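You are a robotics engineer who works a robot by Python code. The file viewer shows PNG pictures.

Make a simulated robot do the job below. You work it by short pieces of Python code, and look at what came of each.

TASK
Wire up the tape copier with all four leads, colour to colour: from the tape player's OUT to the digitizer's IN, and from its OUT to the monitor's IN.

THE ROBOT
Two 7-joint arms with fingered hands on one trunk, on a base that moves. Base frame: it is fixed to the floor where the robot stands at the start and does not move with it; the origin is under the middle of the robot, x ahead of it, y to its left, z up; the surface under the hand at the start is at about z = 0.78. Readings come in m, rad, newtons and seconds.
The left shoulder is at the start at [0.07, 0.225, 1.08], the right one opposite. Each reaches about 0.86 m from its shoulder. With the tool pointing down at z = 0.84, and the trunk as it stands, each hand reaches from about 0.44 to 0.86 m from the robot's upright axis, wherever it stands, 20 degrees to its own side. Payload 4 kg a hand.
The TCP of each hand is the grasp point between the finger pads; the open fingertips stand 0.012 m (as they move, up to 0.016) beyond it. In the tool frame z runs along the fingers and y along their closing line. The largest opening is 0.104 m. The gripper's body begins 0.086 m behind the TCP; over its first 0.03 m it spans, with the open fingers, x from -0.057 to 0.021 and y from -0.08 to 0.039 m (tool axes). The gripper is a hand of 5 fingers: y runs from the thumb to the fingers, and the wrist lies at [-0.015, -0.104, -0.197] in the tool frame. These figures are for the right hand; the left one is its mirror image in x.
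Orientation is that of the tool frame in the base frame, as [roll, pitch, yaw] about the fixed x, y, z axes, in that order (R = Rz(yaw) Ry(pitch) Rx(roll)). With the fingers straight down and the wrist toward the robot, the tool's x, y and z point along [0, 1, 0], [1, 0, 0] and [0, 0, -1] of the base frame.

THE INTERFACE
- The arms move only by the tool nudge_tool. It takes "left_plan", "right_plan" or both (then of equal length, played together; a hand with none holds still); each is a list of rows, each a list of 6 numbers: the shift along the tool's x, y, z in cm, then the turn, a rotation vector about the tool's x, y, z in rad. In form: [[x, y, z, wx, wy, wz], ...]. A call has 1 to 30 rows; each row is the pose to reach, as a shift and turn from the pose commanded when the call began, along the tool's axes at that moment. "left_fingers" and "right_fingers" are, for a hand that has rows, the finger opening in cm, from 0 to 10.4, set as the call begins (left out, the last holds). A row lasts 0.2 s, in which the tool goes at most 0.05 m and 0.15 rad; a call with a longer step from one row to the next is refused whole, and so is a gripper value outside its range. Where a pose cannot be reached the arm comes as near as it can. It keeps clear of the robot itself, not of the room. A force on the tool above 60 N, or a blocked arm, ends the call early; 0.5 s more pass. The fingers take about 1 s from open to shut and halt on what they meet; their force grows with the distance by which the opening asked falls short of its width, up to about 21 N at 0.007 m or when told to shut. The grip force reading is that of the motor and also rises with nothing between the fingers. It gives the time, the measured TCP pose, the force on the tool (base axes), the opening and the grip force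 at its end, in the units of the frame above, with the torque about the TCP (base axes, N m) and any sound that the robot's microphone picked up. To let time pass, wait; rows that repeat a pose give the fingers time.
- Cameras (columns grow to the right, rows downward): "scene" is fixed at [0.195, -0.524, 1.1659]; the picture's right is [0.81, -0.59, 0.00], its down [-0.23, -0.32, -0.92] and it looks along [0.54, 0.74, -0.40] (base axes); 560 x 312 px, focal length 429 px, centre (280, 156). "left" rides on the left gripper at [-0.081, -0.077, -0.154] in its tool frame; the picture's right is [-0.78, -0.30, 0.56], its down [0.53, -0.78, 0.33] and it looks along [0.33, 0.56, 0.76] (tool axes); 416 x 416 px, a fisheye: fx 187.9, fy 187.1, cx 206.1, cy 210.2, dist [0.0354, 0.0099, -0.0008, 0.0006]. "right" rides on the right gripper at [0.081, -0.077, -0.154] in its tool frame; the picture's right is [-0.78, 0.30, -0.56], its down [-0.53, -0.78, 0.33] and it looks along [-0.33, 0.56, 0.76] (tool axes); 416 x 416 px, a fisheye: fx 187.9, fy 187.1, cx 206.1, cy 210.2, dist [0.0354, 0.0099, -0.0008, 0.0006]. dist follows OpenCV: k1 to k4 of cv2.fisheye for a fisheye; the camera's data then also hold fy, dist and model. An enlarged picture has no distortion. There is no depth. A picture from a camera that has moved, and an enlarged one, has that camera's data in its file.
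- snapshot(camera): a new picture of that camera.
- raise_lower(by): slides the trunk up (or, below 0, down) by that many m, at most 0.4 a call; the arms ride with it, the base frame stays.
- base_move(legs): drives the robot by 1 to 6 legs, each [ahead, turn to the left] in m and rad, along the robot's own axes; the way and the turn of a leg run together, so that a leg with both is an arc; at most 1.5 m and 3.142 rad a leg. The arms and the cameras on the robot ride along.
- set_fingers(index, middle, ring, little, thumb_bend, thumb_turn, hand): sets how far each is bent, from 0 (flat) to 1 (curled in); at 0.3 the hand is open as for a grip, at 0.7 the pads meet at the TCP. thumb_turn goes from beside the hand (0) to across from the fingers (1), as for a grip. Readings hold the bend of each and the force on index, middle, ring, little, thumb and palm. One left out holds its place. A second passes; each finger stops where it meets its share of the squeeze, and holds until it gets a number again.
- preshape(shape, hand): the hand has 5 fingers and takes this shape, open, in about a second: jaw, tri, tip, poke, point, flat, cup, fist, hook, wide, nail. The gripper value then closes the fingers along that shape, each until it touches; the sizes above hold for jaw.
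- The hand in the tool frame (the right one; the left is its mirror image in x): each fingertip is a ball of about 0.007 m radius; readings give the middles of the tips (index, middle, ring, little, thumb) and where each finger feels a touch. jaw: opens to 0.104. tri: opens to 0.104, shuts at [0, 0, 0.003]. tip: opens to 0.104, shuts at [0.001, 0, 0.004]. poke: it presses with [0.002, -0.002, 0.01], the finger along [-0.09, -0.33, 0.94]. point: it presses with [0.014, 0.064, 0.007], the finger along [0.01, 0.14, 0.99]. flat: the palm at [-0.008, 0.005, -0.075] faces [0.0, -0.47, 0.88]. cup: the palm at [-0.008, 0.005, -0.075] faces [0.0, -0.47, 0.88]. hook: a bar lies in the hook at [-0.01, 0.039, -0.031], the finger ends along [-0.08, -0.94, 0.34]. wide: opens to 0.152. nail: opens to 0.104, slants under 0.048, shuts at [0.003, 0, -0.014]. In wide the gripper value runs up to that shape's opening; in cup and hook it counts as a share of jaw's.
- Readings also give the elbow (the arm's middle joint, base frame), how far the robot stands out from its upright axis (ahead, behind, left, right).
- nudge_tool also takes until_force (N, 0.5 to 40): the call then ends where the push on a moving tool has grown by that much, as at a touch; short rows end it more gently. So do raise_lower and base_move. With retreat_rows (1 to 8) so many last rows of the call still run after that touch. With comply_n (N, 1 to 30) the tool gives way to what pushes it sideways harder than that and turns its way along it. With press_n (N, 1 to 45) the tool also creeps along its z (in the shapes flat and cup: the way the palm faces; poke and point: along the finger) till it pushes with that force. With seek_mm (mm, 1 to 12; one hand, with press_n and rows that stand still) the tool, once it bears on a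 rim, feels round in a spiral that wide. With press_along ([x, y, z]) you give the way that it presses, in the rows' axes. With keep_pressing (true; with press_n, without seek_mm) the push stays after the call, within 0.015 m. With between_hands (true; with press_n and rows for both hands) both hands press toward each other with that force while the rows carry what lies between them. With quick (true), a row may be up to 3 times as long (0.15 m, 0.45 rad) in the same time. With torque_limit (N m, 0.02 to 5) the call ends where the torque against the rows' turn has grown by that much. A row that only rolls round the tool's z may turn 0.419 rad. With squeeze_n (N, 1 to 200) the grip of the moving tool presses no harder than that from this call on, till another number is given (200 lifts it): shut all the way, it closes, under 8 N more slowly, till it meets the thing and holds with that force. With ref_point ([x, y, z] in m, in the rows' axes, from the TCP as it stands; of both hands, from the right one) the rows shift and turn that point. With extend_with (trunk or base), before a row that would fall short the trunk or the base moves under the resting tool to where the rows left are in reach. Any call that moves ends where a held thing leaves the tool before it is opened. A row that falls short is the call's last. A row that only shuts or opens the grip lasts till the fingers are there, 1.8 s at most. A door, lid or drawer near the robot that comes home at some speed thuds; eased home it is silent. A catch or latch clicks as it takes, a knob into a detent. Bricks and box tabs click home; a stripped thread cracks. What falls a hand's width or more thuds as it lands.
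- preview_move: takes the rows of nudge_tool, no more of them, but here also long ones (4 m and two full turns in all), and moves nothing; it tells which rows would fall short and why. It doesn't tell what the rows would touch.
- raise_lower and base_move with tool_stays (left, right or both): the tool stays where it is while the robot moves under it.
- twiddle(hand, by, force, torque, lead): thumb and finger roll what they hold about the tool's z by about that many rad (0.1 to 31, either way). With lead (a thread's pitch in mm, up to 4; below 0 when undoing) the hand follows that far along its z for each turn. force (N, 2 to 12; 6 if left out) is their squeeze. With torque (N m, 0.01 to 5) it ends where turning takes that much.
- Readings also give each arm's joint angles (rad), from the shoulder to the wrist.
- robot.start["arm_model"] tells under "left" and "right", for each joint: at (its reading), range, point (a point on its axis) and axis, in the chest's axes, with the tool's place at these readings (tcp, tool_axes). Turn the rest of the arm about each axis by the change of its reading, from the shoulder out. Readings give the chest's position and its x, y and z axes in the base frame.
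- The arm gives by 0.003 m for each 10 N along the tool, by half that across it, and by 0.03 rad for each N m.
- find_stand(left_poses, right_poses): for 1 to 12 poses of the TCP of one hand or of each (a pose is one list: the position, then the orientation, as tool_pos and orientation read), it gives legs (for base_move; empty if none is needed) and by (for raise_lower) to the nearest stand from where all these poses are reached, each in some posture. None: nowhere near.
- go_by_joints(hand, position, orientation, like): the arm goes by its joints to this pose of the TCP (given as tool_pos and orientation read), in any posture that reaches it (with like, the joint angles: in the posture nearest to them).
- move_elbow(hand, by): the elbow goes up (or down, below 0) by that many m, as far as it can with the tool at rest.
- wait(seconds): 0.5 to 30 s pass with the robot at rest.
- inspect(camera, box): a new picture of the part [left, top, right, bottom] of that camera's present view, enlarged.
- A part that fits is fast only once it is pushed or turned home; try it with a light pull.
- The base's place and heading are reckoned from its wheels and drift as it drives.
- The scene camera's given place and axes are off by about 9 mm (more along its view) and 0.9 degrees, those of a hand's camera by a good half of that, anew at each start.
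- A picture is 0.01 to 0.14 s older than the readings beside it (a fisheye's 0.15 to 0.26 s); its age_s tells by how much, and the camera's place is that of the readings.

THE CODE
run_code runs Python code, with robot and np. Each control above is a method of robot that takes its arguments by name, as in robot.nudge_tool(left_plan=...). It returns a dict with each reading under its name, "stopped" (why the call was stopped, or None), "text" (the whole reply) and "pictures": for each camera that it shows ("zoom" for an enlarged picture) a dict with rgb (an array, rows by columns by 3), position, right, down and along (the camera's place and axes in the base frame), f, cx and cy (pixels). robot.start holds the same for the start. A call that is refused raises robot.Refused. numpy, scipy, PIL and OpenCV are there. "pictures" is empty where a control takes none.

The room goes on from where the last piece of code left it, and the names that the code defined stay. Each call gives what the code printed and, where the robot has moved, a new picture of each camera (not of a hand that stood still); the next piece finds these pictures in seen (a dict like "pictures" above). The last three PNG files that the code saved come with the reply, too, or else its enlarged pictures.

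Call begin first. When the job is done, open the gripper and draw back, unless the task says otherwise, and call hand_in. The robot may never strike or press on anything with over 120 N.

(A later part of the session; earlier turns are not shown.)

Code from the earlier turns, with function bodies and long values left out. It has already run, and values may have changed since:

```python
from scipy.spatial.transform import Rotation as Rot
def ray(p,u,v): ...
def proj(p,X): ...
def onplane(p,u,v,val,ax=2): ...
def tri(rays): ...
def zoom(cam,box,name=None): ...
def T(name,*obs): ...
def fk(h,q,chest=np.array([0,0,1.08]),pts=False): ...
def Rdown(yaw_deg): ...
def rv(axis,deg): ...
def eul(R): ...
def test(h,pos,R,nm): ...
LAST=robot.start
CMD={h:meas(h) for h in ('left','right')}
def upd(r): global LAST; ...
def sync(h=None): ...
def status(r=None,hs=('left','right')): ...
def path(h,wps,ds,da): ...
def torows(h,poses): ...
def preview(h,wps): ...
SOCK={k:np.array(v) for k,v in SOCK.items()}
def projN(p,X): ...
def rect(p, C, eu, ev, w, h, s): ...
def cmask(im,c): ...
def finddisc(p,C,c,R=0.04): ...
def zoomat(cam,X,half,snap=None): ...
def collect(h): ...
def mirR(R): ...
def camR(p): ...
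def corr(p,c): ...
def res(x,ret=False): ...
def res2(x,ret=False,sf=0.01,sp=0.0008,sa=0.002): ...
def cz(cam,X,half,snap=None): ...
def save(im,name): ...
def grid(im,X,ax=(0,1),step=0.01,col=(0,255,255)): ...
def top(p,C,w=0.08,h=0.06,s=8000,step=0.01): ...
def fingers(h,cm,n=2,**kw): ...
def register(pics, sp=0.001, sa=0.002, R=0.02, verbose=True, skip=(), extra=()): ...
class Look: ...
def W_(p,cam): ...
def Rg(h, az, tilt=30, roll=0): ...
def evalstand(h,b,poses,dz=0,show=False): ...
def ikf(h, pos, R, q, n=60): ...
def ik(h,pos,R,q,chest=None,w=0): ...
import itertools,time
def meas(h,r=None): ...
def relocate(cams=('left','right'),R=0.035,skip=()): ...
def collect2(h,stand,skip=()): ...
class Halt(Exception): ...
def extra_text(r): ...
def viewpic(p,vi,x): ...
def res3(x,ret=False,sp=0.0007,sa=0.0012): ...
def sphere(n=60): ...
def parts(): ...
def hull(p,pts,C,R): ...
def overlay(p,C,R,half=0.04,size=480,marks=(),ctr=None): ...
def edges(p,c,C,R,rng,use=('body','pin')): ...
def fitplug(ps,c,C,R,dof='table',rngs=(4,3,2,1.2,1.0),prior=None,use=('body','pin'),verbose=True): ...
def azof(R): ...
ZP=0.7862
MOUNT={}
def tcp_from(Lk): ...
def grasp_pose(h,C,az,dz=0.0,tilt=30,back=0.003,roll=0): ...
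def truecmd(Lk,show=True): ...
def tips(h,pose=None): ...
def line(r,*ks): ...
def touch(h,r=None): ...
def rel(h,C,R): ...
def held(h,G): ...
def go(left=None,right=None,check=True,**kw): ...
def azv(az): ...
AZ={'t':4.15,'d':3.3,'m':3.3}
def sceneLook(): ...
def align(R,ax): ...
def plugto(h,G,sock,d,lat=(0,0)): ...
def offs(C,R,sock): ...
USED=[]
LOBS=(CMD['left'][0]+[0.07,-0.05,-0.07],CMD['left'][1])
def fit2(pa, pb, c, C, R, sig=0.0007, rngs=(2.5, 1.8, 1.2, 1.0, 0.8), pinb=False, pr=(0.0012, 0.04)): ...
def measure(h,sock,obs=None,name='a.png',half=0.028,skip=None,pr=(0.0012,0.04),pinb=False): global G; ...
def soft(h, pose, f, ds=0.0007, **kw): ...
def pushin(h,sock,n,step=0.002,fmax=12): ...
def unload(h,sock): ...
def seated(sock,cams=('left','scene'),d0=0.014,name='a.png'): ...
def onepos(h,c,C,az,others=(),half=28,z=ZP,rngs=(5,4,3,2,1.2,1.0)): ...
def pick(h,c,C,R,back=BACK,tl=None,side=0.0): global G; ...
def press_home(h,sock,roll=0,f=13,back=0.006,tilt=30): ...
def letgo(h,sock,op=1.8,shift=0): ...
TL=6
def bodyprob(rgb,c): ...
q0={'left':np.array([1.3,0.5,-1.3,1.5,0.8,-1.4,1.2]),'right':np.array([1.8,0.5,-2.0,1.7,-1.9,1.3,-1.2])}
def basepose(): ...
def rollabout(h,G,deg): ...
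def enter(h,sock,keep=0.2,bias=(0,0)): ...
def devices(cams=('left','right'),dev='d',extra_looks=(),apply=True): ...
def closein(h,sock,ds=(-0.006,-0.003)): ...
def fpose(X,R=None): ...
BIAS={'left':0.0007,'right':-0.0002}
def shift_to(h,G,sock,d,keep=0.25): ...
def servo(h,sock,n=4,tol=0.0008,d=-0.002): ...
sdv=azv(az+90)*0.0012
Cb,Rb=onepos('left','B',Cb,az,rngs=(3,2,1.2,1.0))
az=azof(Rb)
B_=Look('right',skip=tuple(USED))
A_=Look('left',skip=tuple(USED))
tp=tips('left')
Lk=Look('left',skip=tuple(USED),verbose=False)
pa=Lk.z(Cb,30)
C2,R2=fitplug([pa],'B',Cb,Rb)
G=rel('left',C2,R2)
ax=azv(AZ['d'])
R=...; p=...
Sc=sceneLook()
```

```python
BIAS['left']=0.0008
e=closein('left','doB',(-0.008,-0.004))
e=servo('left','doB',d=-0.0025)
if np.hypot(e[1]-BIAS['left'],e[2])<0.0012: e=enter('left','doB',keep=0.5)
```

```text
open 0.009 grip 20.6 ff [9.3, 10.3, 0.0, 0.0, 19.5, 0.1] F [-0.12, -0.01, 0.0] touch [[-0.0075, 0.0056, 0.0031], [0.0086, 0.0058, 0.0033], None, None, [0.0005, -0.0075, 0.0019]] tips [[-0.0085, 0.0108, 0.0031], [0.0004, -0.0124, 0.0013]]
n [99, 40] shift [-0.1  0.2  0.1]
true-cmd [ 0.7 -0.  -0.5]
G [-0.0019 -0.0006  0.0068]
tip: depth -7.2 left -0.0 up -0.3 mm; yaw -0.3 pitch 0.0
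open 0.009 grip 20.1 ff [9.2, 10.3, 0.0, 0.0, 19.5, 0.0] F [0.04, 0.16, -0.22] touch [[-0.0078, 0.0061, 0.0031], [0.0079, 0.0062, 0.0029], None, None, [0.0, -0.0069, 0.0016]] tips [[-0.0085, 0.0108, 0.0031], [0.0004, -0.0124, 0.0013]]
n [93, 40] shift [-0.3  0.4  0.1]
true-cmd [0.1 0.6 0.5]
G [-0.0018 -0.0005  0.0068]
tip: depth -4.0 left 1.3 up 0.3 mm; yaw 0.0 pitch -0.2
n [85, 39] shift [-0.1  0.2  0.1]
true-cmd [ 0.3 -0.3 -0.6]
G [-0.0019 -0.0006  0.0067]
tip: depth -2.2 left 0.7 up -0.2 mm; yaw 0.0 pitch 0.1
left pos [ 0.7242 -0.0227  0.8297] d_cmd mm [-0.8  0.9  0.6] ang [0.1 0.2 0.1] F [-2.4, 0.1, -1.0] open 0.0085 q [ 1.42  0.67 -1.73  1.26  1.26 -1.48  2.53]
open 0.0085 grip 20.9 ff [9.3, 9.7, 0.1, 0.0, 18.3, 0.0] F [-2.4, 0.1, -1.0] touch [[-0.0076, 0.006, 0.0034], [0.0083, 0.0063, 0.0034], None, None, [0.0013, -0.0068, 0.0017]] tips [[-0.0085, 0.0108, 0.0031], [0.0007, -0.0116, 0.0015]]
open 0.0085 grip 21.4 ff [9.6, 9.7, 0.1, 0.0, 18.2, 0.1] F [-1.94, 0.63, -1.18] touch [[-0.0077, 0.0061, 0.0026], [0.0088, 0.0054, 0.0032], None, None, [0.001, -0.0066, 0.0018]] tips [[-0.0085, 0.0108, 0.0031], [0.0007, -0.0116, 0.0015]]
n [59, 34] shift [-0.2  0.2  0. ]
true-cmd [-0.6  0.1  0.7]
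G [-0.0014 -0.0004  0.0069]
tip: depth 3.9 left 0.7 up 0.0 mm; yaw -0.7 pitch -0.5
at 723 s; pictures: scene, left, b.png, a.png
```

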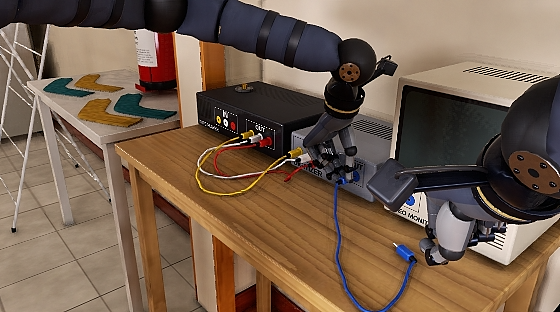

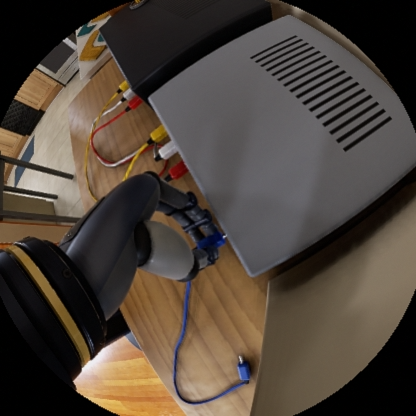

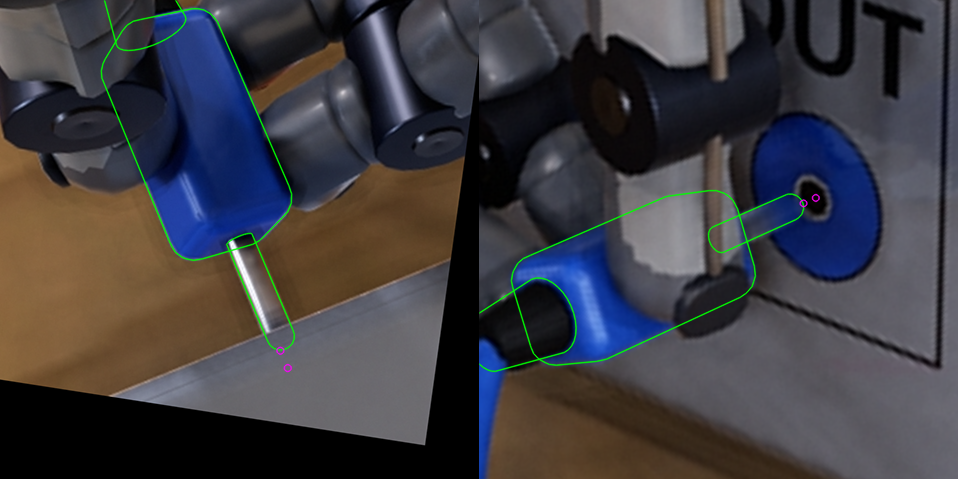

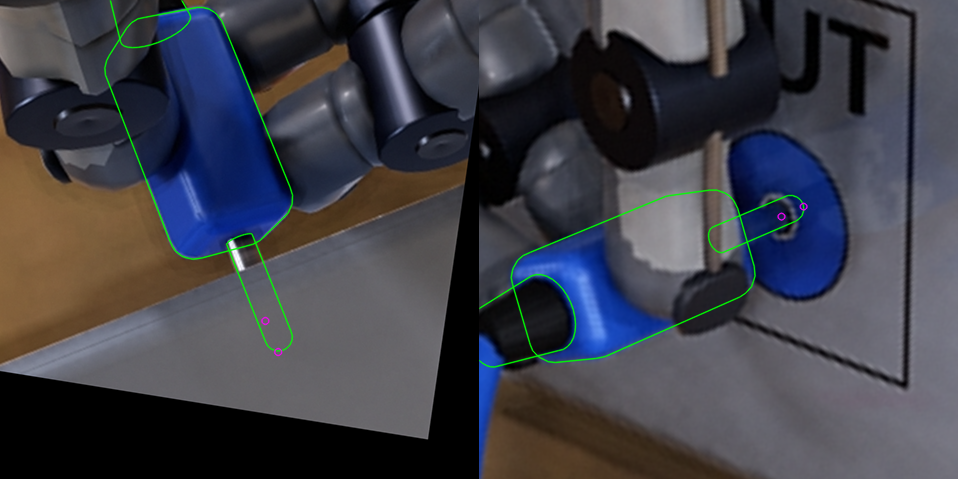

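```python
pushin('left','doB',6,fmax=11.5)
pushin('left','doB',8,step=0.0012,fmax=12.5)
letgo('left','doB',op=2.0)
USED.append('doB')
go(left=[([0.62,0.0,0.92],Rg('left',-15,TL,-10)),([0.56,0.04,0.92],Rg('left',-35,20))],quiet=True);upd(robot.wait(seconds=0.7))
e=seated('doB',cams=('right','left','scene'))
```

```text
adv 1.4 F [-3.6  0.6 -0.7] ff [9.5, 9.9, 0.0, 0.0, 18.5, 0.0] touch [[-0.009, 0.0066, 0.0034], [0.0093, 0.0063, 0.0028], [0.0012, -0.0067, 0.0021]]
adv 4.0 F [-3.2  1.  -0.1] ff [9.8, 9.9, 0.0, 0.0, 18.6, 0.0] touch [[-0.0074, 0.0063, 0.0036], [0.0089, 0.0062, 0.0043], [0.0006, -0.0073, 0.0024]]
adv 4.6 F [-4.2  0.5 -0.4] ff [9.5, 10.4, 0.0, 0.0, 19.4, 0.0] touch [[-0.0079, 0.0059, 0.003], [0.0095, 0.0052, 0.0031], [0.0011, -0.0071, 0.0022]]
adv 5.9 F [-4.2  0.9 -0.2] ff [9.9, 10.4, 0.0, 0.0, 19.2, 0.0] touch [[-0.0079, 0.0057, 0.0033], [0.0095, 0.0063, 0.0037], [0.0006, -0.0072, 0.0018]]
adv 4.9 F [-7.5  1.   0.1] ff [10.1, 10.4, 0.1, 0.0, 19.4, 0.1] touch [[-0.0079, 0.0059, 0.0022], [0.009, 0.0058, 0.0034], [0.0012, -0.0077, 0.0025]]
adv 7.0 F [-9.1  1.   0.4] ff [10.2, 10.7, 0.1, 0.1, 19.7, 0.0] touch [[-0.0081, 0.0057, 0.003], [0.009, 0.0061, 0.0032], [0.001, -0.0069, 0.002]]
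adv 3.8 F [-7.9  0.3  0.5] ff [10.4, 10.3, 0.0, 0.0, 19.8, 0.0] touch [[-0.0084, 0.0057, 0.0029], [0.0092, 0.0056, 0.0028], [0.0005, -0.0071, 0.0015]]
adv 4.2 F [-9.6 -0.3  0.3] ff [11.5, 10.3, 0.1, 0.0, 19.7, 0.1] touch [[-0.0077, 0.0067, 0.0027], [0.0093, 0.0053, 0.0031], [0.0008, -0.0073, 0.0019]]
adv 3.2 F [-10.8  -0.7   0.4] ff [12.9, 10.4, 0.0, 0.0, 19.9, 0.1] touch [[-0.0081, 0.0062, 0.0033], [0.0092, 0.005, 0.003], [0.001, -0.0069, 0.0018]]
adv 3.7 F [-12.9  -0.5   0.3] ff [14.7, 10.4, 0.1, 0.0, 20.1, 0.0] touch [[-0.0082, 0.0059, 0.0041], [0.0092, 0.0053, 0.0028], [0.001, -0.007, 0.002]]
[-9.66, -0.2, 0.24] [-7.86, 0.48, 0.24] [-4.87, 0.65, 0.39] [-3.13, -0.05, -1.34] [0.35, -0.9, -0.22] 
open 0.022 grip 0.0 ff [0.5, 0.0, 0.0, 0.1, 0.1, 0.0] F [-0.2, -0.44, 0.07] touch None tips [[-0.0077, 0.0158, 0.0035], [0.0015, -0.018, 0.0022]]
left pos [ 0.6864 -0.0246  0.9108] d_cmd mm [ 0.9 -1.1  1. ] ang [0. 0. 0.] F [0.3, -0.5, 0.8] open 0.0198 q [ 1.57  0.79 -1.71  1.53  1.33 -1.64  2.63]
tip: depth 14.4 left 0.1 up 0.1 mm; yaw 0.1 pitch 0.5
roll -22.8
at 751 s; pictures: scene, left, a.png
```

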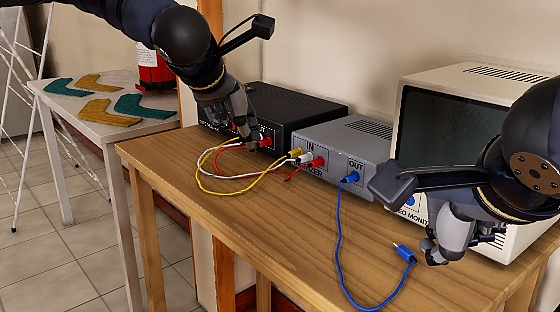

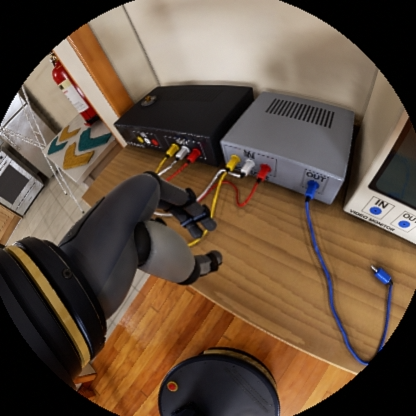

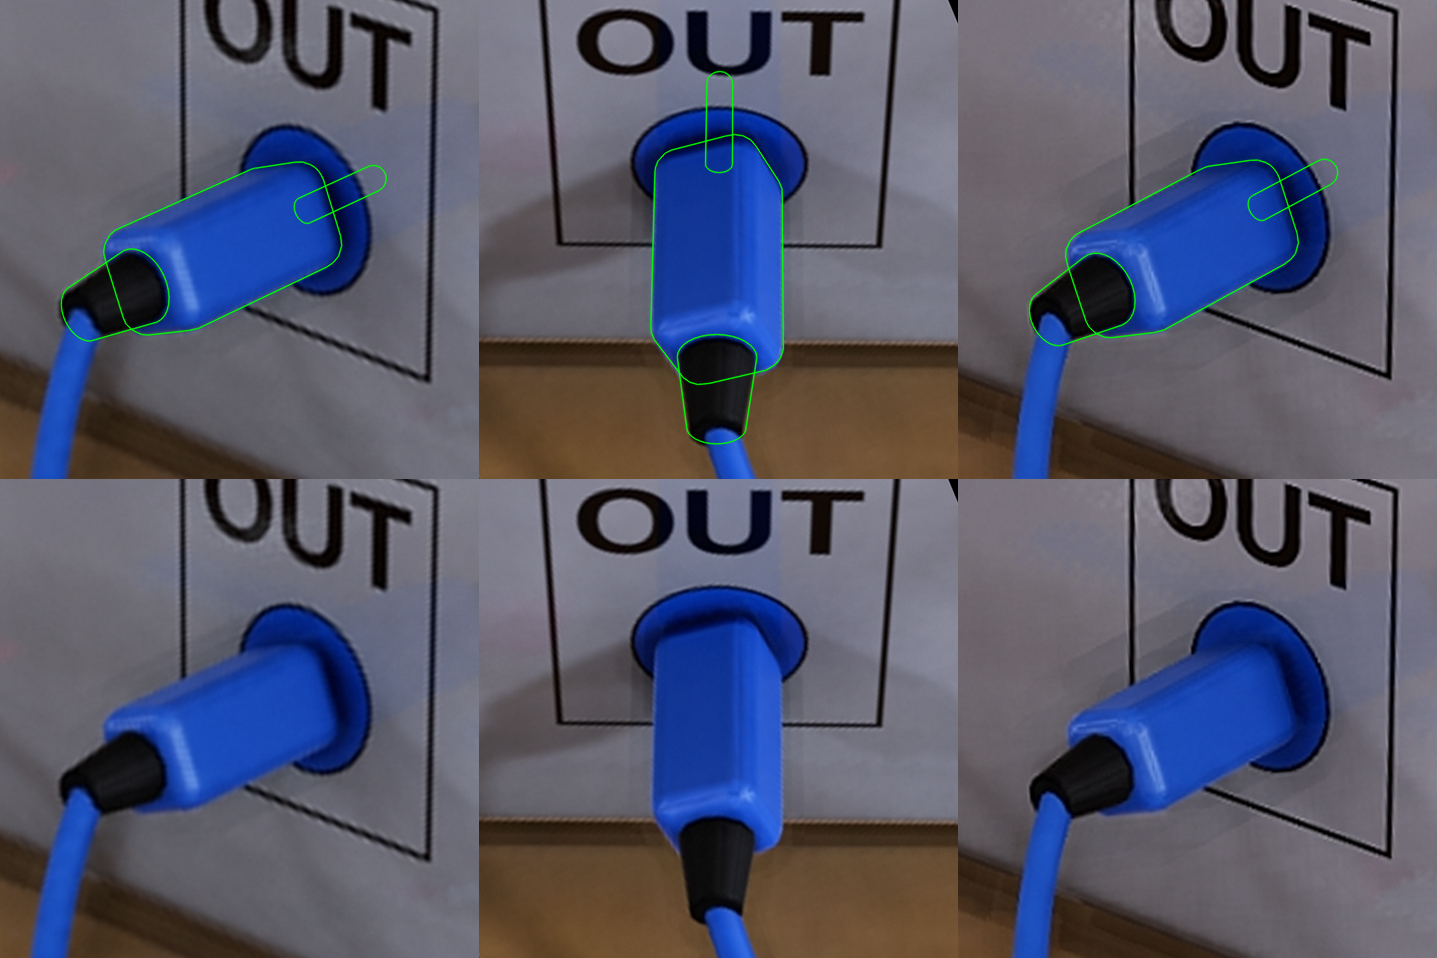

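```python
A_=Look('left',skip=tuple(USED));pa=A_.z([0.675,-0.2,ZP],30);pb=sceneLook().z([0.675,-0.2,ZP],47)
Cb,Rb=fitplug([pa,pb],'B',[0.674,-0.203,ZP],rv([0,0,1],58),rngs=(6,5,4,3,2,1.2,1))
save(np.hstack([overlay(p,Cb,Rb,0.05) for p in (pa,pb)]),'a.png')
LOBS3=(LOBS[0]+[0.0,-0.39,0.01],LOBS[1])
PR2=[('blueL',[*Cb[:2],0.793],Rg('right',azof(Rb),6)),('mib',[0.65,-0.15,0.84],Rg('right',3,6,-15)),('miB',[0.745,-0.144,0.83],Rg('right',3,6,-15))]
qL=np.array([1.15,1.27,-1.15,2.09,1.44,-0.89,-0.18]);q0['left']=qL
bx,by,bh=basepose();out=[]
for dirn,dist in itertools.product((30,50,70,85),(0.1,0.2,0.3,0.35)):
    x_,y=bx+dist*np.cos(np.radians(dirn)),by+dist*np.sin(np.radians(dirn))
    if x_>0.18: continue
    for hd,dz in itertools.product((-10,10,30),(-0.05,0.1)):
        a=evalstand('right',[x_,y,hd],PR2,dz);b=evalstand('left',[x_,y,hd],[('obs',*LOBS3)],dz)
        out.append((round(float(min(a,b)),2),round(float(a),2),dirn,dist,round(float(x_),2),round(float(y),2),hd,dz))
for o in sorted(out)[::-1][:12]: print(o)
```

```text
reg ['miB', 'moB', 'tiR', 'tiW', 'tiY'] before 0.61 after 0.18 mm [ 0.   0.2 -0.2] [-0.01  0.01  0.04]
plug B [ 0.6751 -0.2051  0.7862] az 77.8 el 0.0 roll 0.0 n 236 med 0.36 bias 0.07 inl 0.53
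(0.31, 0.31, 85, 0.35, 0.08, 0.18, -10, 0.1)
(0.26, 0.26, 85, 0.35, 0.08, 0.18, -10, -0.05)
(0.24, 0.24, 85, 0.3, 0.07, 0.13, -10, -0.05)
(0.22, 0.22, 85, 0.3, 0.07, 0.13, -10, 0.1)
(0.22, 0.22, 85, 0.2, 0.07, 0.03, 10, 0.1)
(0.2, 0.2, 85, 0.35, 0.08, 0.18, 10, 0.1)
(0.2, 0.2, 85, 0.3, 0.07, 0.13, 10, 0.1)
(0.2, 0.2, 70, 0.2, 0.12, 0.02, 10, 0.1)
(0.19, 0.19, 85, 0.35, 0.08, 0.18, 30, 0.1)
(0.19, 0.19, 85, 0.1, 0.06, -0.07, 30, 0.1)
(0.19, 0.19, 85, 0.1, 0.06, -0.07, 10, 0.1)
(0.19, 0.19, 70, 0.1, 0.08, -0.08, 10, 0.1)
at 751 s; pictures: a.png
```

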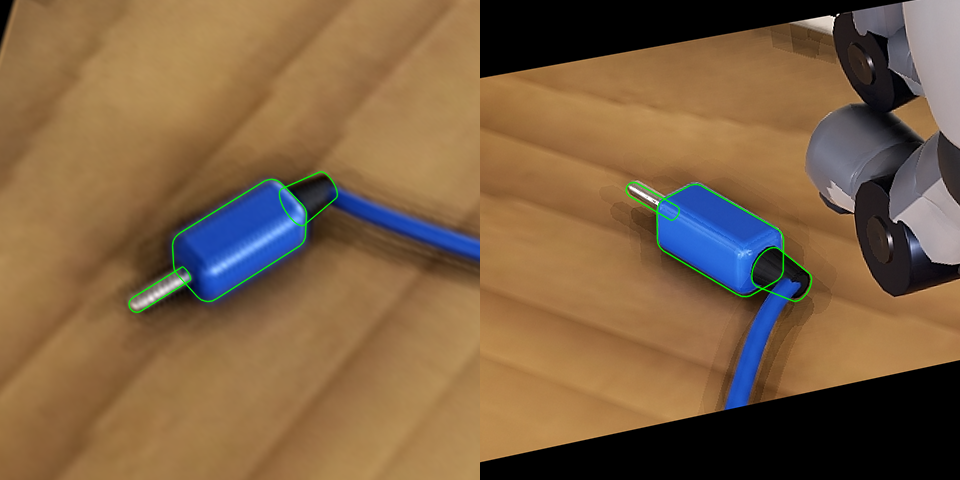

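```python
bx,by,bh=basepose();Rb_=rv([0,0,1],np.degrees(bh));B=np.array([bx,by,0])
r=go(right=[(CMD['right'][0]+[-0.02,0,0.08],CMD['right'][1]),(B+Rb_@[0.45,-0.20,1.10],Rb_@Rdown(80))],left=[(CMD['left'][0]+[-0.02,0,0.08],CMD['left'][1]),(B+Rb_@[0.45,0.24,1.10],Rb_@Rdown(90))])
print(r['stands out'])
r=upd(robot.base_move(legs=[[0,np.radians(81)-bh]]));print(r['stopped'],basepose())
r=upd(robot.base_move(legs=[[0.30,0]]));print(r['stopped'],basepose())
r=upd(robot.base_move(legs=[[0,-basepose()[2]+np.radians(1)]]));print(r['stopped'],basepose())
upd(robot.wait(seconds=2));sync()
upd(robot.preshape(shape='fist',hand='left'));upd(robot.preshape(shape='tri',hand='right'));fingers('right',2.2,5)
relocate(skip=tuple(USED),R=0.028)
```

```text
right hand would fall short: row 1, 2 (row 1: joint 3 at its end (1 is at the shoulder); short by 0.041 m and 0.0 rad; another posture of the arm reaches the last pose; with extend_with the robot looks for a place from which the rows are in reach)
right fingertips at the last pose, as now bent (base frame): [[0.414, -0.46, 1.158], [0.406, -0.473, 1.157], [0.398, -0.486, 1.163], [0.393, -0.497, 1.167], [0.441, -0.457, 1.119]]
Traceback (most recent call last):
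  File "code111", line 3, in <module>
    r=go(right=[(CMD['right'][0]+[-0.02,0,0.08],CMD['right'][1]),(B+Rb_@[0.45,-0.20,1.10],Rb_@Rdown(80))],left=[(CMD['left'][0]+[-0.02,0,0.08],CMD['left'][1]),(B+Rb_@[0.45,0.24,1.10],Rb_@Rdown(90))])
  File "code41", line 10, in go
    if not t.startswith('every row'): print(t);raise Halt('preview')
                                               ^^^^^^^^^^^^^^^^^^^^^
Halt: preview
at 751 s; pictures: scene
```

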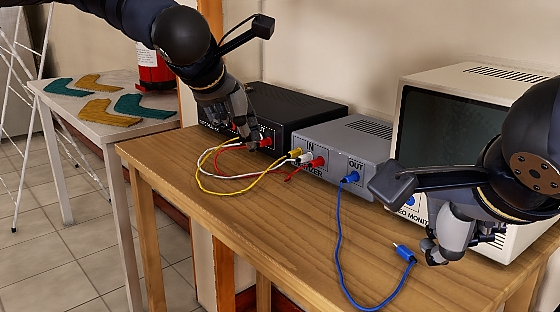

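```python
status()
def okpath(h,w):
    poses=path(h,w if isinstance(w,list) else [w],0.05,0.15)
    t=robot.preview_move(**{h+'_plan':torows(h,poses)})['text'];print(t.split('\n')[0][:200]);return t.startswith('every row')
tr=(B+Rb_@[0.45,-0.20,1.10],Rb_@Rdown(80));tl_=(B+Rb_@[0.45,0.24,1.10],Rb_@Rdown(90))
c1=[(CMD['right'][0]+[-0.01,-0.01,0.02],Rdown(95)),tr]
print(okpath('right',tr),okpath('right',c1),okpath('left',tl_),okpath('left',[(CMD['left'][0]+[0,0,0.05],Rg('left',-70,5)),tl_]))
```

```text
left pos [0.5605 0.0375 0.9198] d_cmd mm [ 0.5 -2.5 -0.2] ang [-0.1  0.4  0.1] F [0.3, 0.1, 0.9] open 0.0198 q [ 1.59  1.22 -1.9   2.38  0.69 -1.65  2.55]
right pos [ 0.5542 -0.3403  0.8987] d_cmd mm [-0.8 -0.3 -1.3] ang [-0.1 -0.1 -0.3] F [0.1, 1.0, -0.4] open 0.0958 q [ 2.05  0.38 -2.55  1.84 -1.98  0.01 -2.58]
every row is in reach
every row is in reach
every row is in reach
every row is in reach
True True True True
at 751 s; pictures: scene
```

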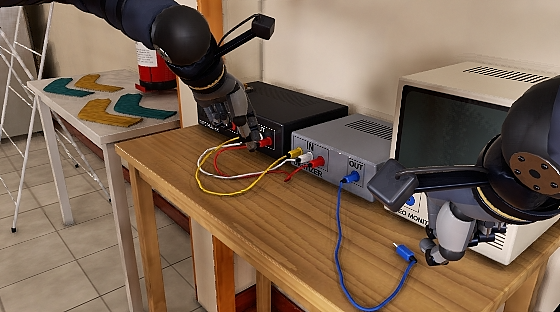

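```python
r=go(right=tr,left=tl_)
print(r['stands out'])
r=upd(robot.base_move(legs=[[0,np.radians(81)-bh]]));print(r['stopped'],basepose())
r=upd(robot.base_move(legs=[[0.30,0]]));print(r['stopped'],basepose())
r=upd(robot.base_move(legs=[[0,-basepose()[2]+np.radians(1)]]));print(r['stopped'],basepose())
upd(robot.wait(seconds=2));sync()
upd(robot.preshape(shape='fist',hand='left'));upd(robot.preshape(shape='tri',hand='right'));fingers('right',2.2,5)
relocate(skip=tuple(USED),R=0.028)
```

```text
left pos [ 0.5435 -0.0461  1.1005] d_cmd mm [ 1.3 -1.3  0.5] ang [0.1 0.2 0.1] F [0.6, 0.1, 0.3] open 0.0198 q [ 2.07  1.17 -1.67  2.28  1.38 -1.43  1.12]
right pos [ 0.4331 -0.4724  1.0996] d_cmd mm [-4.1 -0.3 -0.4] ang [ 0.   0.  -0.1] F [-0.5, -0.6, 0.1] open 0.0958 q [ 2.41  0.95 -2.05  2.31 -1.72  1.37 -1.64]
[0.507, 0.27, 0.587, 0.555]
None (np.float64(0.05283518326283835), np.float64(-0.17210893344471984), np.float64(1.4529276059373324))
None (np.float64(0.08965677107587439), np.float64(0.12608840167235802), np.float64(1.4569276059373324))
None (np.float64(0.08385681452751056), np.float64(0.12668882155634892), np.float64(-0.04507239406266757))
['tiW', 'tiR', 'miB', 'moB', 'tiW', 'tiR', 'miB', 'moB'] [ 0.008   0.0002 -0.0456] rms 0.6255085224327186
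[[ 0.4  0.5  0.4  0.4 -0.4  0.4 -0.  -0.1]
 [ 0.6  0.5 -0.4 -0.3 -0.7 -0.5 -1.3 -1.4]]
at 773 s; pictures: scene, right, left, 2057_zoom.png, 2058_zoom.png, 2059_zoom.png
```

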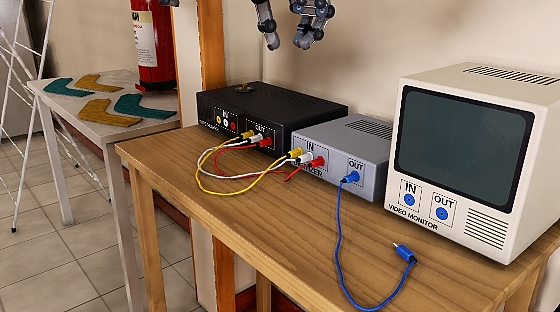

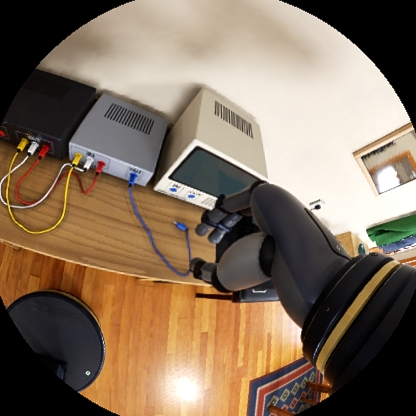

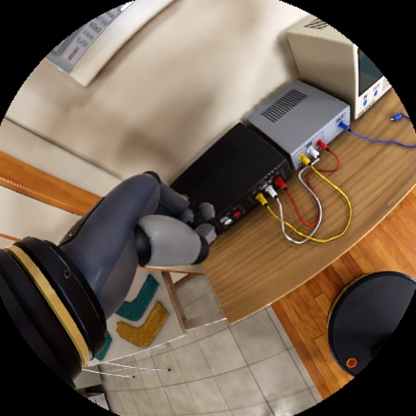

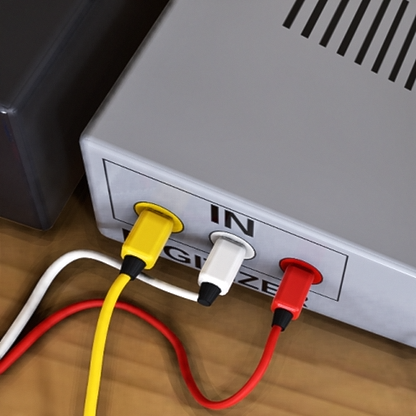

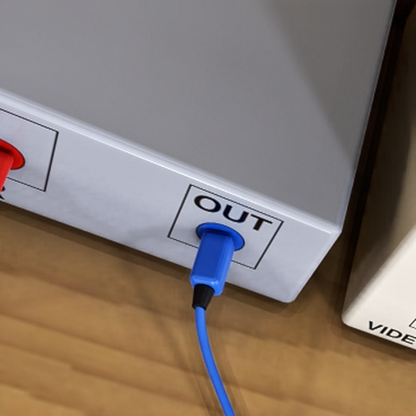

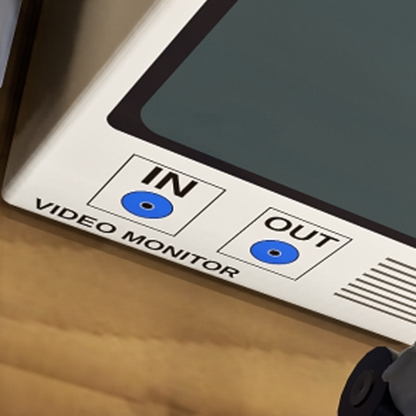

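```python
LOBS3=(LOBS[0]+[0.0,-0.37,0.025],LOBS[1])
go(left=LOBS3,right=[([0.60,-0.15,0.98],Rg('right',78,TL)),grasp_pose('right',Cb,78,0.06,TL,0.003)])
print(LAST['left_elbow'],LAST['right_elbow'])
upd(robot.wait(seconds=0.7))
relocate(skip=tuple(USED),R=0.02)
Cb,Rb=onepos('right','B',Cb,78,['left'])
```

```text
left pos [0.574  0.2023 0.9011] d_cmd mm [-1.3 -1.1  1.4] ang [ 0.3 -0.1 -0.1] F [0.2, -0.5, 0.7] open 0.0 q [ 1.6   0.89 -1.92  2.16  0.84 -0.7   0.62]
right pos [ 0.677  -0.2073  0.8485] d_cmd mm [ 1.5  1.6 -1.7] ang [ 0.1  0.2 -0.2] F [0.3, -0.5, -0.8] open 0.0214 q [ 1.67  0.97 -2.13  1.7  -2.26  0.7  -1.78]
[0.3832, 0.5854, 1.1785] [0.3121, -0.365, 1.1883]
['tiY', 'tiW', 'tiR', 'miB', 'moB', 'miB', 'moB'] [-0.0002 -0.0039  0.2095] rms 0.7661478135053964
[[ 0.3  0.3  0.2  0.6  0.7 -1.3 -0.9]
 [-0.6 -0.3  0.1 -0.1 -0.4 -1.6 -1.3]]
reg ['miB', 'moB'] before 1.35 after 0.06 mm [0.2 1.4 1.1] [ 0.06 -0.04  0.01]
true-cmd [-0.4  1.7 -0.3] [ 0.04 -0.    0.05]
plug B [ 0.6755 -0.205   0.7862] az 76.9 el 0.0 roll 0.0 n 114 med 0.07 bias 0.06 inl 0.95
reg ['miB', 'moB', 'tiR', 'tiW', 'tiY'] before 0.37 after 0.06 mm [ 0.1  0.9 -0.4] [-0.05  0.01 -0.11]
at 776 s; pictures: scene, right, left, a.png
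```

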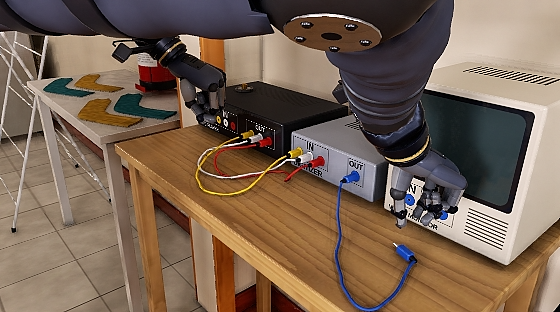

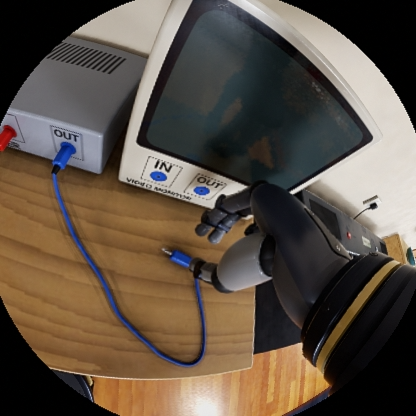

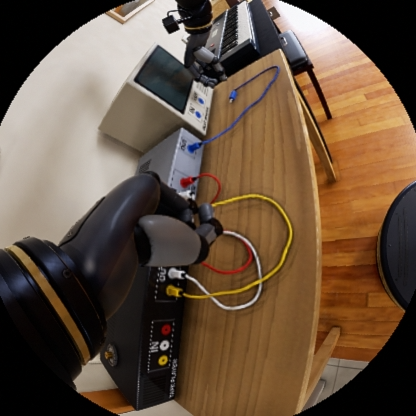

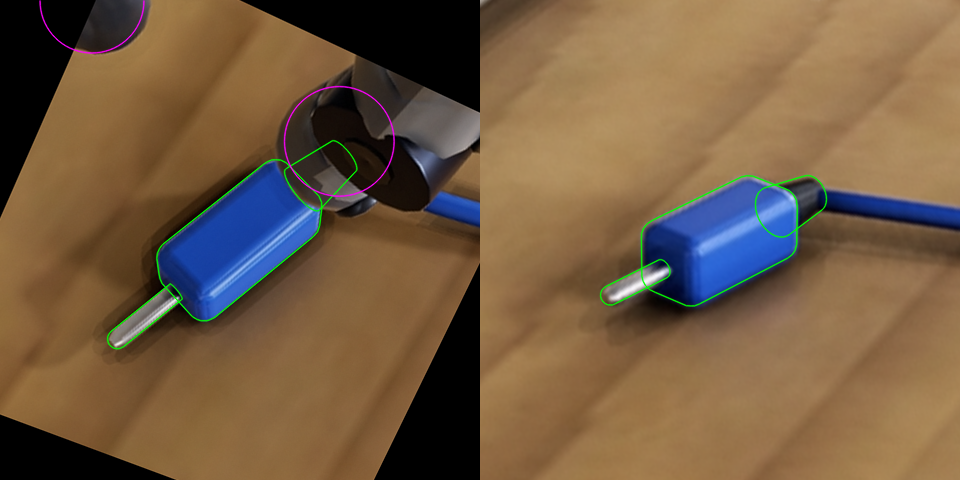

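```python
go(right=grasp_pose('right',Cb,azof(Rb),0.035,8,0.0028),ds=0.012,quiet=True)
pick('right','B',Cb,Rb,back=0.0028,tl=8)
```

```text
reg ['miB', 'moB'] before 1.24 after 0.06 mm [ 0.2  1.3 -0.5] [0.06 0.01 0.03]
true-cmd [-0.3 -1.9  2.9] [-0.15 -0.24  0.37]
plug B [ 0.6756 -0.2048  0.7862] az 76.6 el 0.0 roll 0.0 n 106 med 0.07 bias 0.07 inl 0.93
open 0.0214 grip 0.0 ff [0.0, 0.0, 0.1, 0.0, 0.0, 0.0] F [0.45, -0.08, 0.3] touch None tips [[0.0097, 0.0176, 0.0038], [-0.0002, -0.0193, 0.003]]
0.0038 [0.22, 0.06, 1.05] [None, [-0.013, 0.0159, 0.0117], None, None, None]
open 0.0093 grip 6.2 ff [3.0, 3.8, 0.0, 0.1, 5.3, 0.0] F [0.61, -0.16, 1.37] touch [[0.0086, 0.0071, 0.0042], [-0.0102, 0.009, 0.0061], None, None, [0.0001, -0.0059, 0.0025]] tips [[0.0088, 0.0119, 0.0043], [-0.0004, -0.0124, 0.0033]]
open 0.0082 grip 21.4 ff [10.9, 9.3, 0.0, 0.1, 20.1, 0.1] F [0.17, -0.03, 0.75] touch [[0.0091, 0.0072, 0.0045], [-0.0094, 0.0081, 0.0035], None, None, [0.0004, -0.0064, 0.0023]] tips [[0.009, 0.011, 0.0043], [0.0, -0.0104, 0.0028]]
true-cmd [-0.9 -0.2 -1.9] [ 0.22  0.29 -0.44]
plug B [ 0.6757 -0.205   0.7862] az 77.0 el 0.0 roll 0.0 n 100 med 0.14 bias 0.07 inl 0.86
G [ 0.003  -0.0003  0.0064]
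at 785 s; pictures: scene, right, a.png
```

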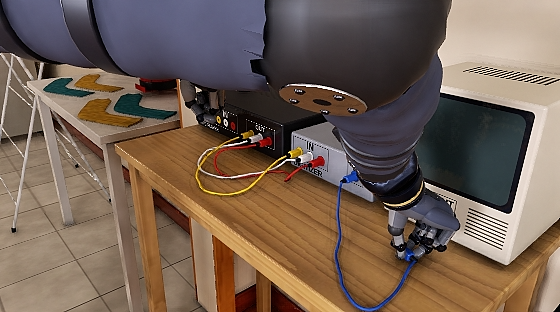

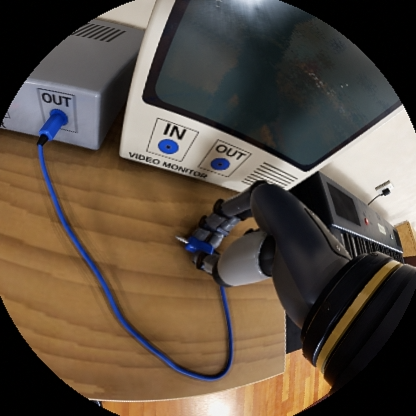

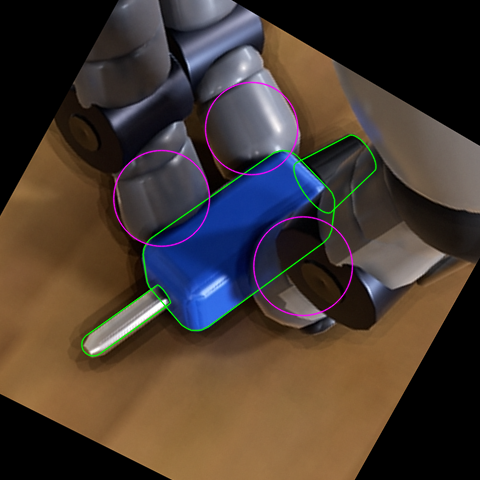

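```python
p,R=CMD['right']
r=go(right=(p+[-0.003,0,0.015],R),ds=0.004,hold=1,quiet=True);touch('right')
ax=azv(AZ['m'])
r=go(right=[(p+[-0.025,0.015,0.05],R),([0.64,-0.16,0.845],Rg('right',35,8,-5)),(SOCK['miB']-ax*0.11+[0,0.0,0.012],Rg('right',AZ['m'],8,-11))],ds=0.025,da=0.1);touch('right')
upd(robot.wait(seconds=0.5))
e=measure('right','miB',pr=(0.002,0.1))
for d in (-0.012,0.018):
    p,R=plugto('right',G,'miB',d);print(d,'cam',p+R@MOUNT['right'][0],'wrist',p+R@[-0.015,-0.104,-0.197])
preview('right',plugto('right',G,'miB',0.022))
```

```text
open 0.0082 grip 21.5 ff [10.8, 9.1, 0.0, 0.0, 20.0, 0.0] F [0.0, -0.5, 0.0] touch [[0.0082, 0.0066, 0.0031], [-0.009, 0.0085, 0.0027], None, None, [0.0005, -0.0065, 0.0027]] tips [[0.009, 0.011, 0.0043], [0.0, -0.0104, 0.0028]]
right pos [ 0.6465 -0.1507  0.8362] d_cmd mm [-0.7 -0.   0.9] ang [-0.2  0.1  0.2] F [-0.3, -0.5, -0.3] open 0.0082 q [ 1.44  0.48 -1.93  1.56 -2.22  1.84 -0.47]
open 0.0082 grip 20.8 ff [11.3, 9.1, 0.1, 0.0, 20.5, 0.0] F [-0.3, -0.5, -0.3] touch [[0.0083, 0.0067, 0.0032], [-0.0095, 0.0083, 0.0027], None, None, [0.0014, -0.0065, 0.0038]] tips [[0.009, 0.011, 0.0043], [0.0, -0.0104, 0.0028]]
n [93, 39] shift [ 0.3 -0.1  0.3]
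true-cmd [-1.7 -1.   0.7]
G [ 0.0027 -0.0004  0.0064]
tip: depth -80.2 left -0.3 up 6.4 mm; yaw 2.8 pitch -0.8
-0.012 cam [ 0.7706 -0.0406  0.9803] wrist [ 0.667  -0.0071  0.9978]
0.018 cam [ 0.8005 -0.0389  0.9803] wrist [ 0.6969 -0.0054  0.9978]
every row is in reach
right fingertips at the last pose, as now bent (base frame): [[0.73, -0.148, 0.829], [0.712, -0.15, 0.828], [0.686, -0.122, 0.888], [0.673, -0.12, 0.892], [0.721, -0.128, 0.825]]
at 791 s; pictures: scene, right, a.png
```

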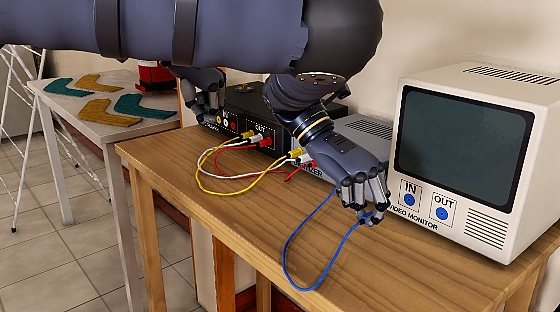

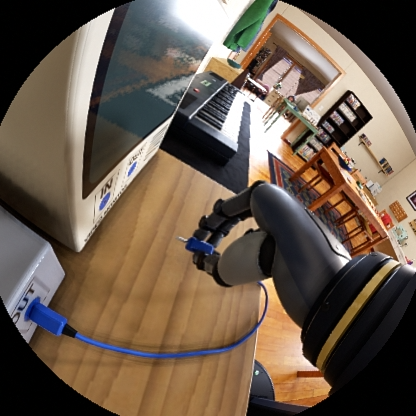

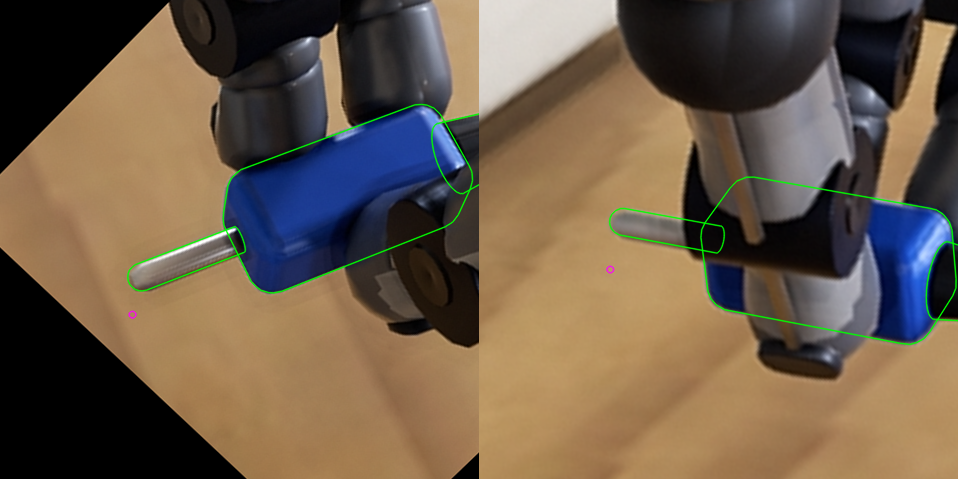

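```python
r=go(right=plugto('right',G,'miB',-0.016),ds=0.005,until_force=4,hold=1);touch('right')
upd(robot.wait(seconds=0.5))
LB=Look('left',skip=tuple(USED))
e=measure('right','miB',pr=(0.002,0.1))
```

```text
right pos [ 0.7112 -0.1469  0.8289] d_cmd mm [ 1.8 -0.8 -0.3] ang [ 0.2 -0.2 -0.4] F [0.1, 0.1, 0.7] open 0.0082 q [ 1.41  0.33 -1.91  1.2  -2.21  1.74 -0.6 ]
open 0.0082 grip 20.9 ff [11.6, 9.0, 0.1, 0.0, 20.6, 0.0] F [0.1, 0.1, 0.7] touch [[0.0094, 0.0075, 0.0039], [-0.009, 0.0073, 0.0023], None, None, [0.0008, -0.0068, 0.003]] tips [[0.009, 0.011, 0.0043], [0.0005, -0.0106, 0.0027]]
reg ['miB', 'tiR', 'tiW', 'tiY'] before 0.40 after 0.06 mm [ 0.2  0.8 -0.5] [-0.02  0.02 -0.09]
n [92, 34] shift [ 0.  -0.1 -0. ]
true-cmd [ 1.9 -1.  -0.5]
G [0.0026 0.0001 0.0075]
tip: depth -14.1 left -2.8 up -1.4 mm; yaw -2.0 pitch 0.4
at 794 s; pictures: scene, right, a.png
```

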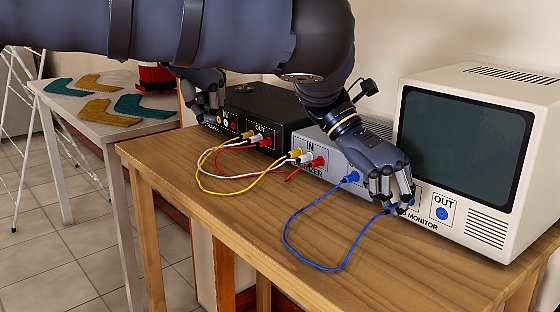

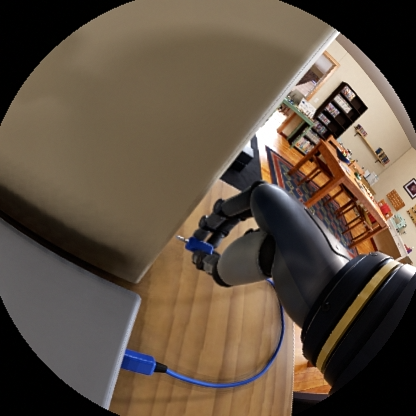

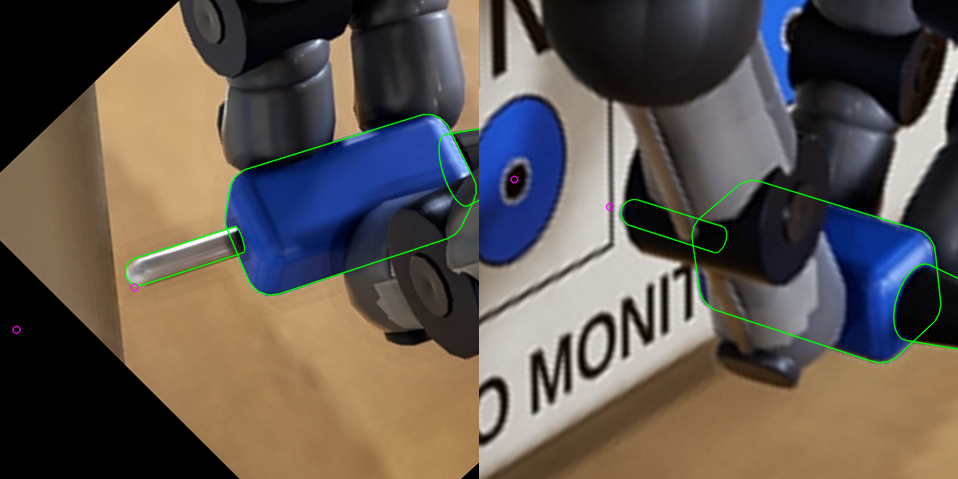

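```python
FIX={'left':(LB.full['position'].copy(),camR(LB.full))}
_init=Look.__init__
def init2(s,cam,*a,**k):
    if cam in FIX:
        k['reg']=False;_init(s,cam,*a,**k);P,Rf=FIX[cam];R0=camR(s.full0)
        s.c=np.r_[R0.T@(P-s.full0['position']),Rot.from_matrix(R0.T@Rf).as_rotvec()];s.full=corr(s.full0,s.c)
    else: _init(s,cam,*a,**k)
Look.__init__=init2
r=go(right=plugto('right',G,'miB',-0.010),ds=0.0015,da=0.02,hold=2,quiet=True,check=False)
upd(robot.wait(seconds=0.5));e=measure('right','miB',pr=(0.0012,0.05))
e=closein('right','miB',(-0.006,-0.003))
```

```text
n [80, 37] shift [ 0.5  0.5 -0.3]
true-cmd [0.1 0.6 1. ]
G [ 0.0025 -0.      0.0075]
tip: depth -10.0 left 0.8 up 0.7 mm; yaw 0.2 pitch -0.6
open 0.0082 grip 20.9 ff [11.4, 9.5, 0.1, 0.1, 20.8, 0.1] F [0.02, -0.15, -0.5] touch [[0.0089, 0.0074, 0.0039], [-0.0092, 0.0076, 0.0032], None, None, [-0.0006, -0.0064, 0.0027]] tips [[0.009, 0.011, 0.0043], [0.0005, -0.0106, 0.0027]]
n [55, 37] shift [ 0.2  0.3 -0.2]
true-cmd [0.3 0.  1. ]
G [0.0024 0.     0.0075]
tip: depth -5.8 left 0.1 up 1.1 mm; yaw 0.3 pitch -0.5
open 0.0082 grip 20.9 ff [11.3, 9.6, 0.1, 0.0, 20.8, 0.1] F [-0.18, 0.42, -0.32] touch [[0.0088, 0.0063, 0.0047], [-0.0089, 0.0072, 0.003], None, None, [0.0003, -0.0058, 0.0025]] tips [[0.009, 0.011, 0.0043], [0.0005, -0.0106, 0.0027]]
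n [45, 36] shift [ 0.5  0.3 -0. ]
true-cmd [-1.5  0.2 -1.2]
G [ 0.0026 -0.0002  0.007 ]
tip: depth -4.4 left 0.5 up -0.4 mm; yaw 0.5 pitch -0.6
at 799 s; pictures: scene, right, a.png, b.png
```

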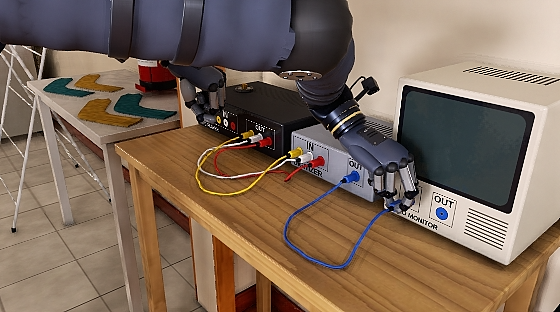

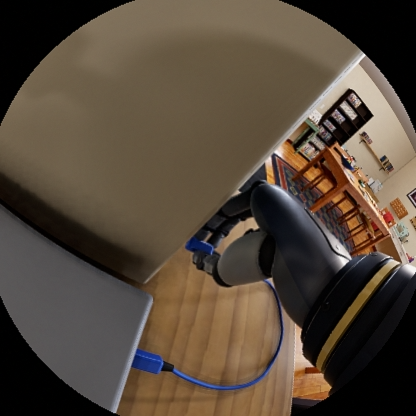

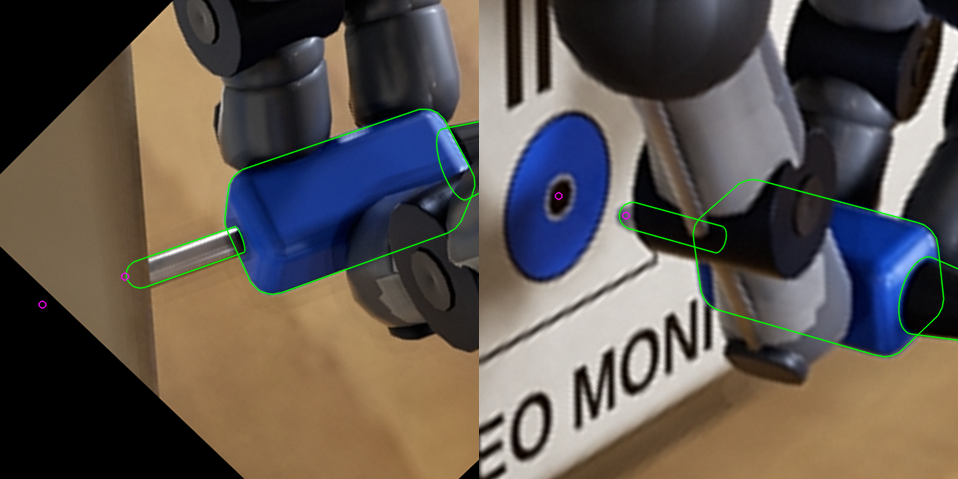

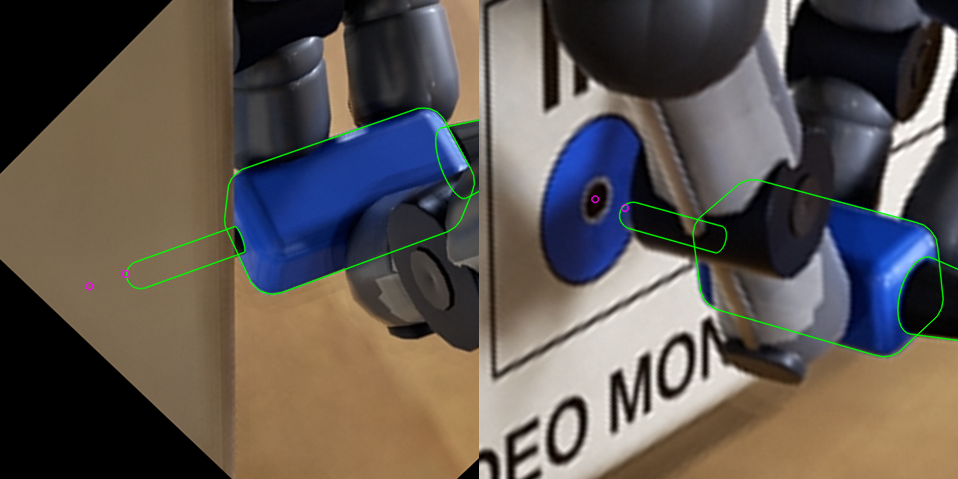

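```python
e=enter('right','miB',keep=0.4)
```

```text
STOPPED: stopped in row 8 (right hand): the force on the tool changed by as much as was asked; the commanded pose now lies on the row's line, as far along as the tool got
right pos [ 0.7271 -0.1465  0.8299] d_cmd mm [-3.4 -1.6 -0.1] ang [-0.  -0.1  0. ] F [0.0, -0.8, -0.1] open 0.0075 q [ 1.42  0.3  -1.91  1.12 -2.21  1.69 -0.68]
[]
open 0.0075 grip 21.0 ff [12.6, 8.4, 0.0, 0.0, 19.9, 0.0] F [0.0, -0.8, -0.1] touch [[0.0089, 0.0064, 0.004], [-0.0096, 0.0058, 0.0032], None, None, [0.0001, -0.0068, 0.003]] tips [[0.0091, 0.0094, 0.0039], [0.0008, -0.0121, 0.0039]]
open 0.0075 grip 21.0 ff [12.6, 8.4, 0.1, 0.0, 20.0, 0.1] F [0.05, -0.89, -0.03] touch [[0.0092, 0.0062, 0.0041], [-0.0091, 0.0057, 0.0038], None, None, [0.0016, -0.0071, 0.0029]] tips [[0.0091, 0.0094, 0.0039], [0.0008, -0.0121, 0.0039]]
n [14, 34] shift [ 0.4  0.6 -0.7]
true-cmd [0.8 0.7 0.6]
G [ 0.0029 -0.0008  0.0078]
tip: depth 2.8 left -0.7 up -0.4 mm; yaw -0.6 pitch -0.5
at 803 s; pictures: scene, right, a.png
```

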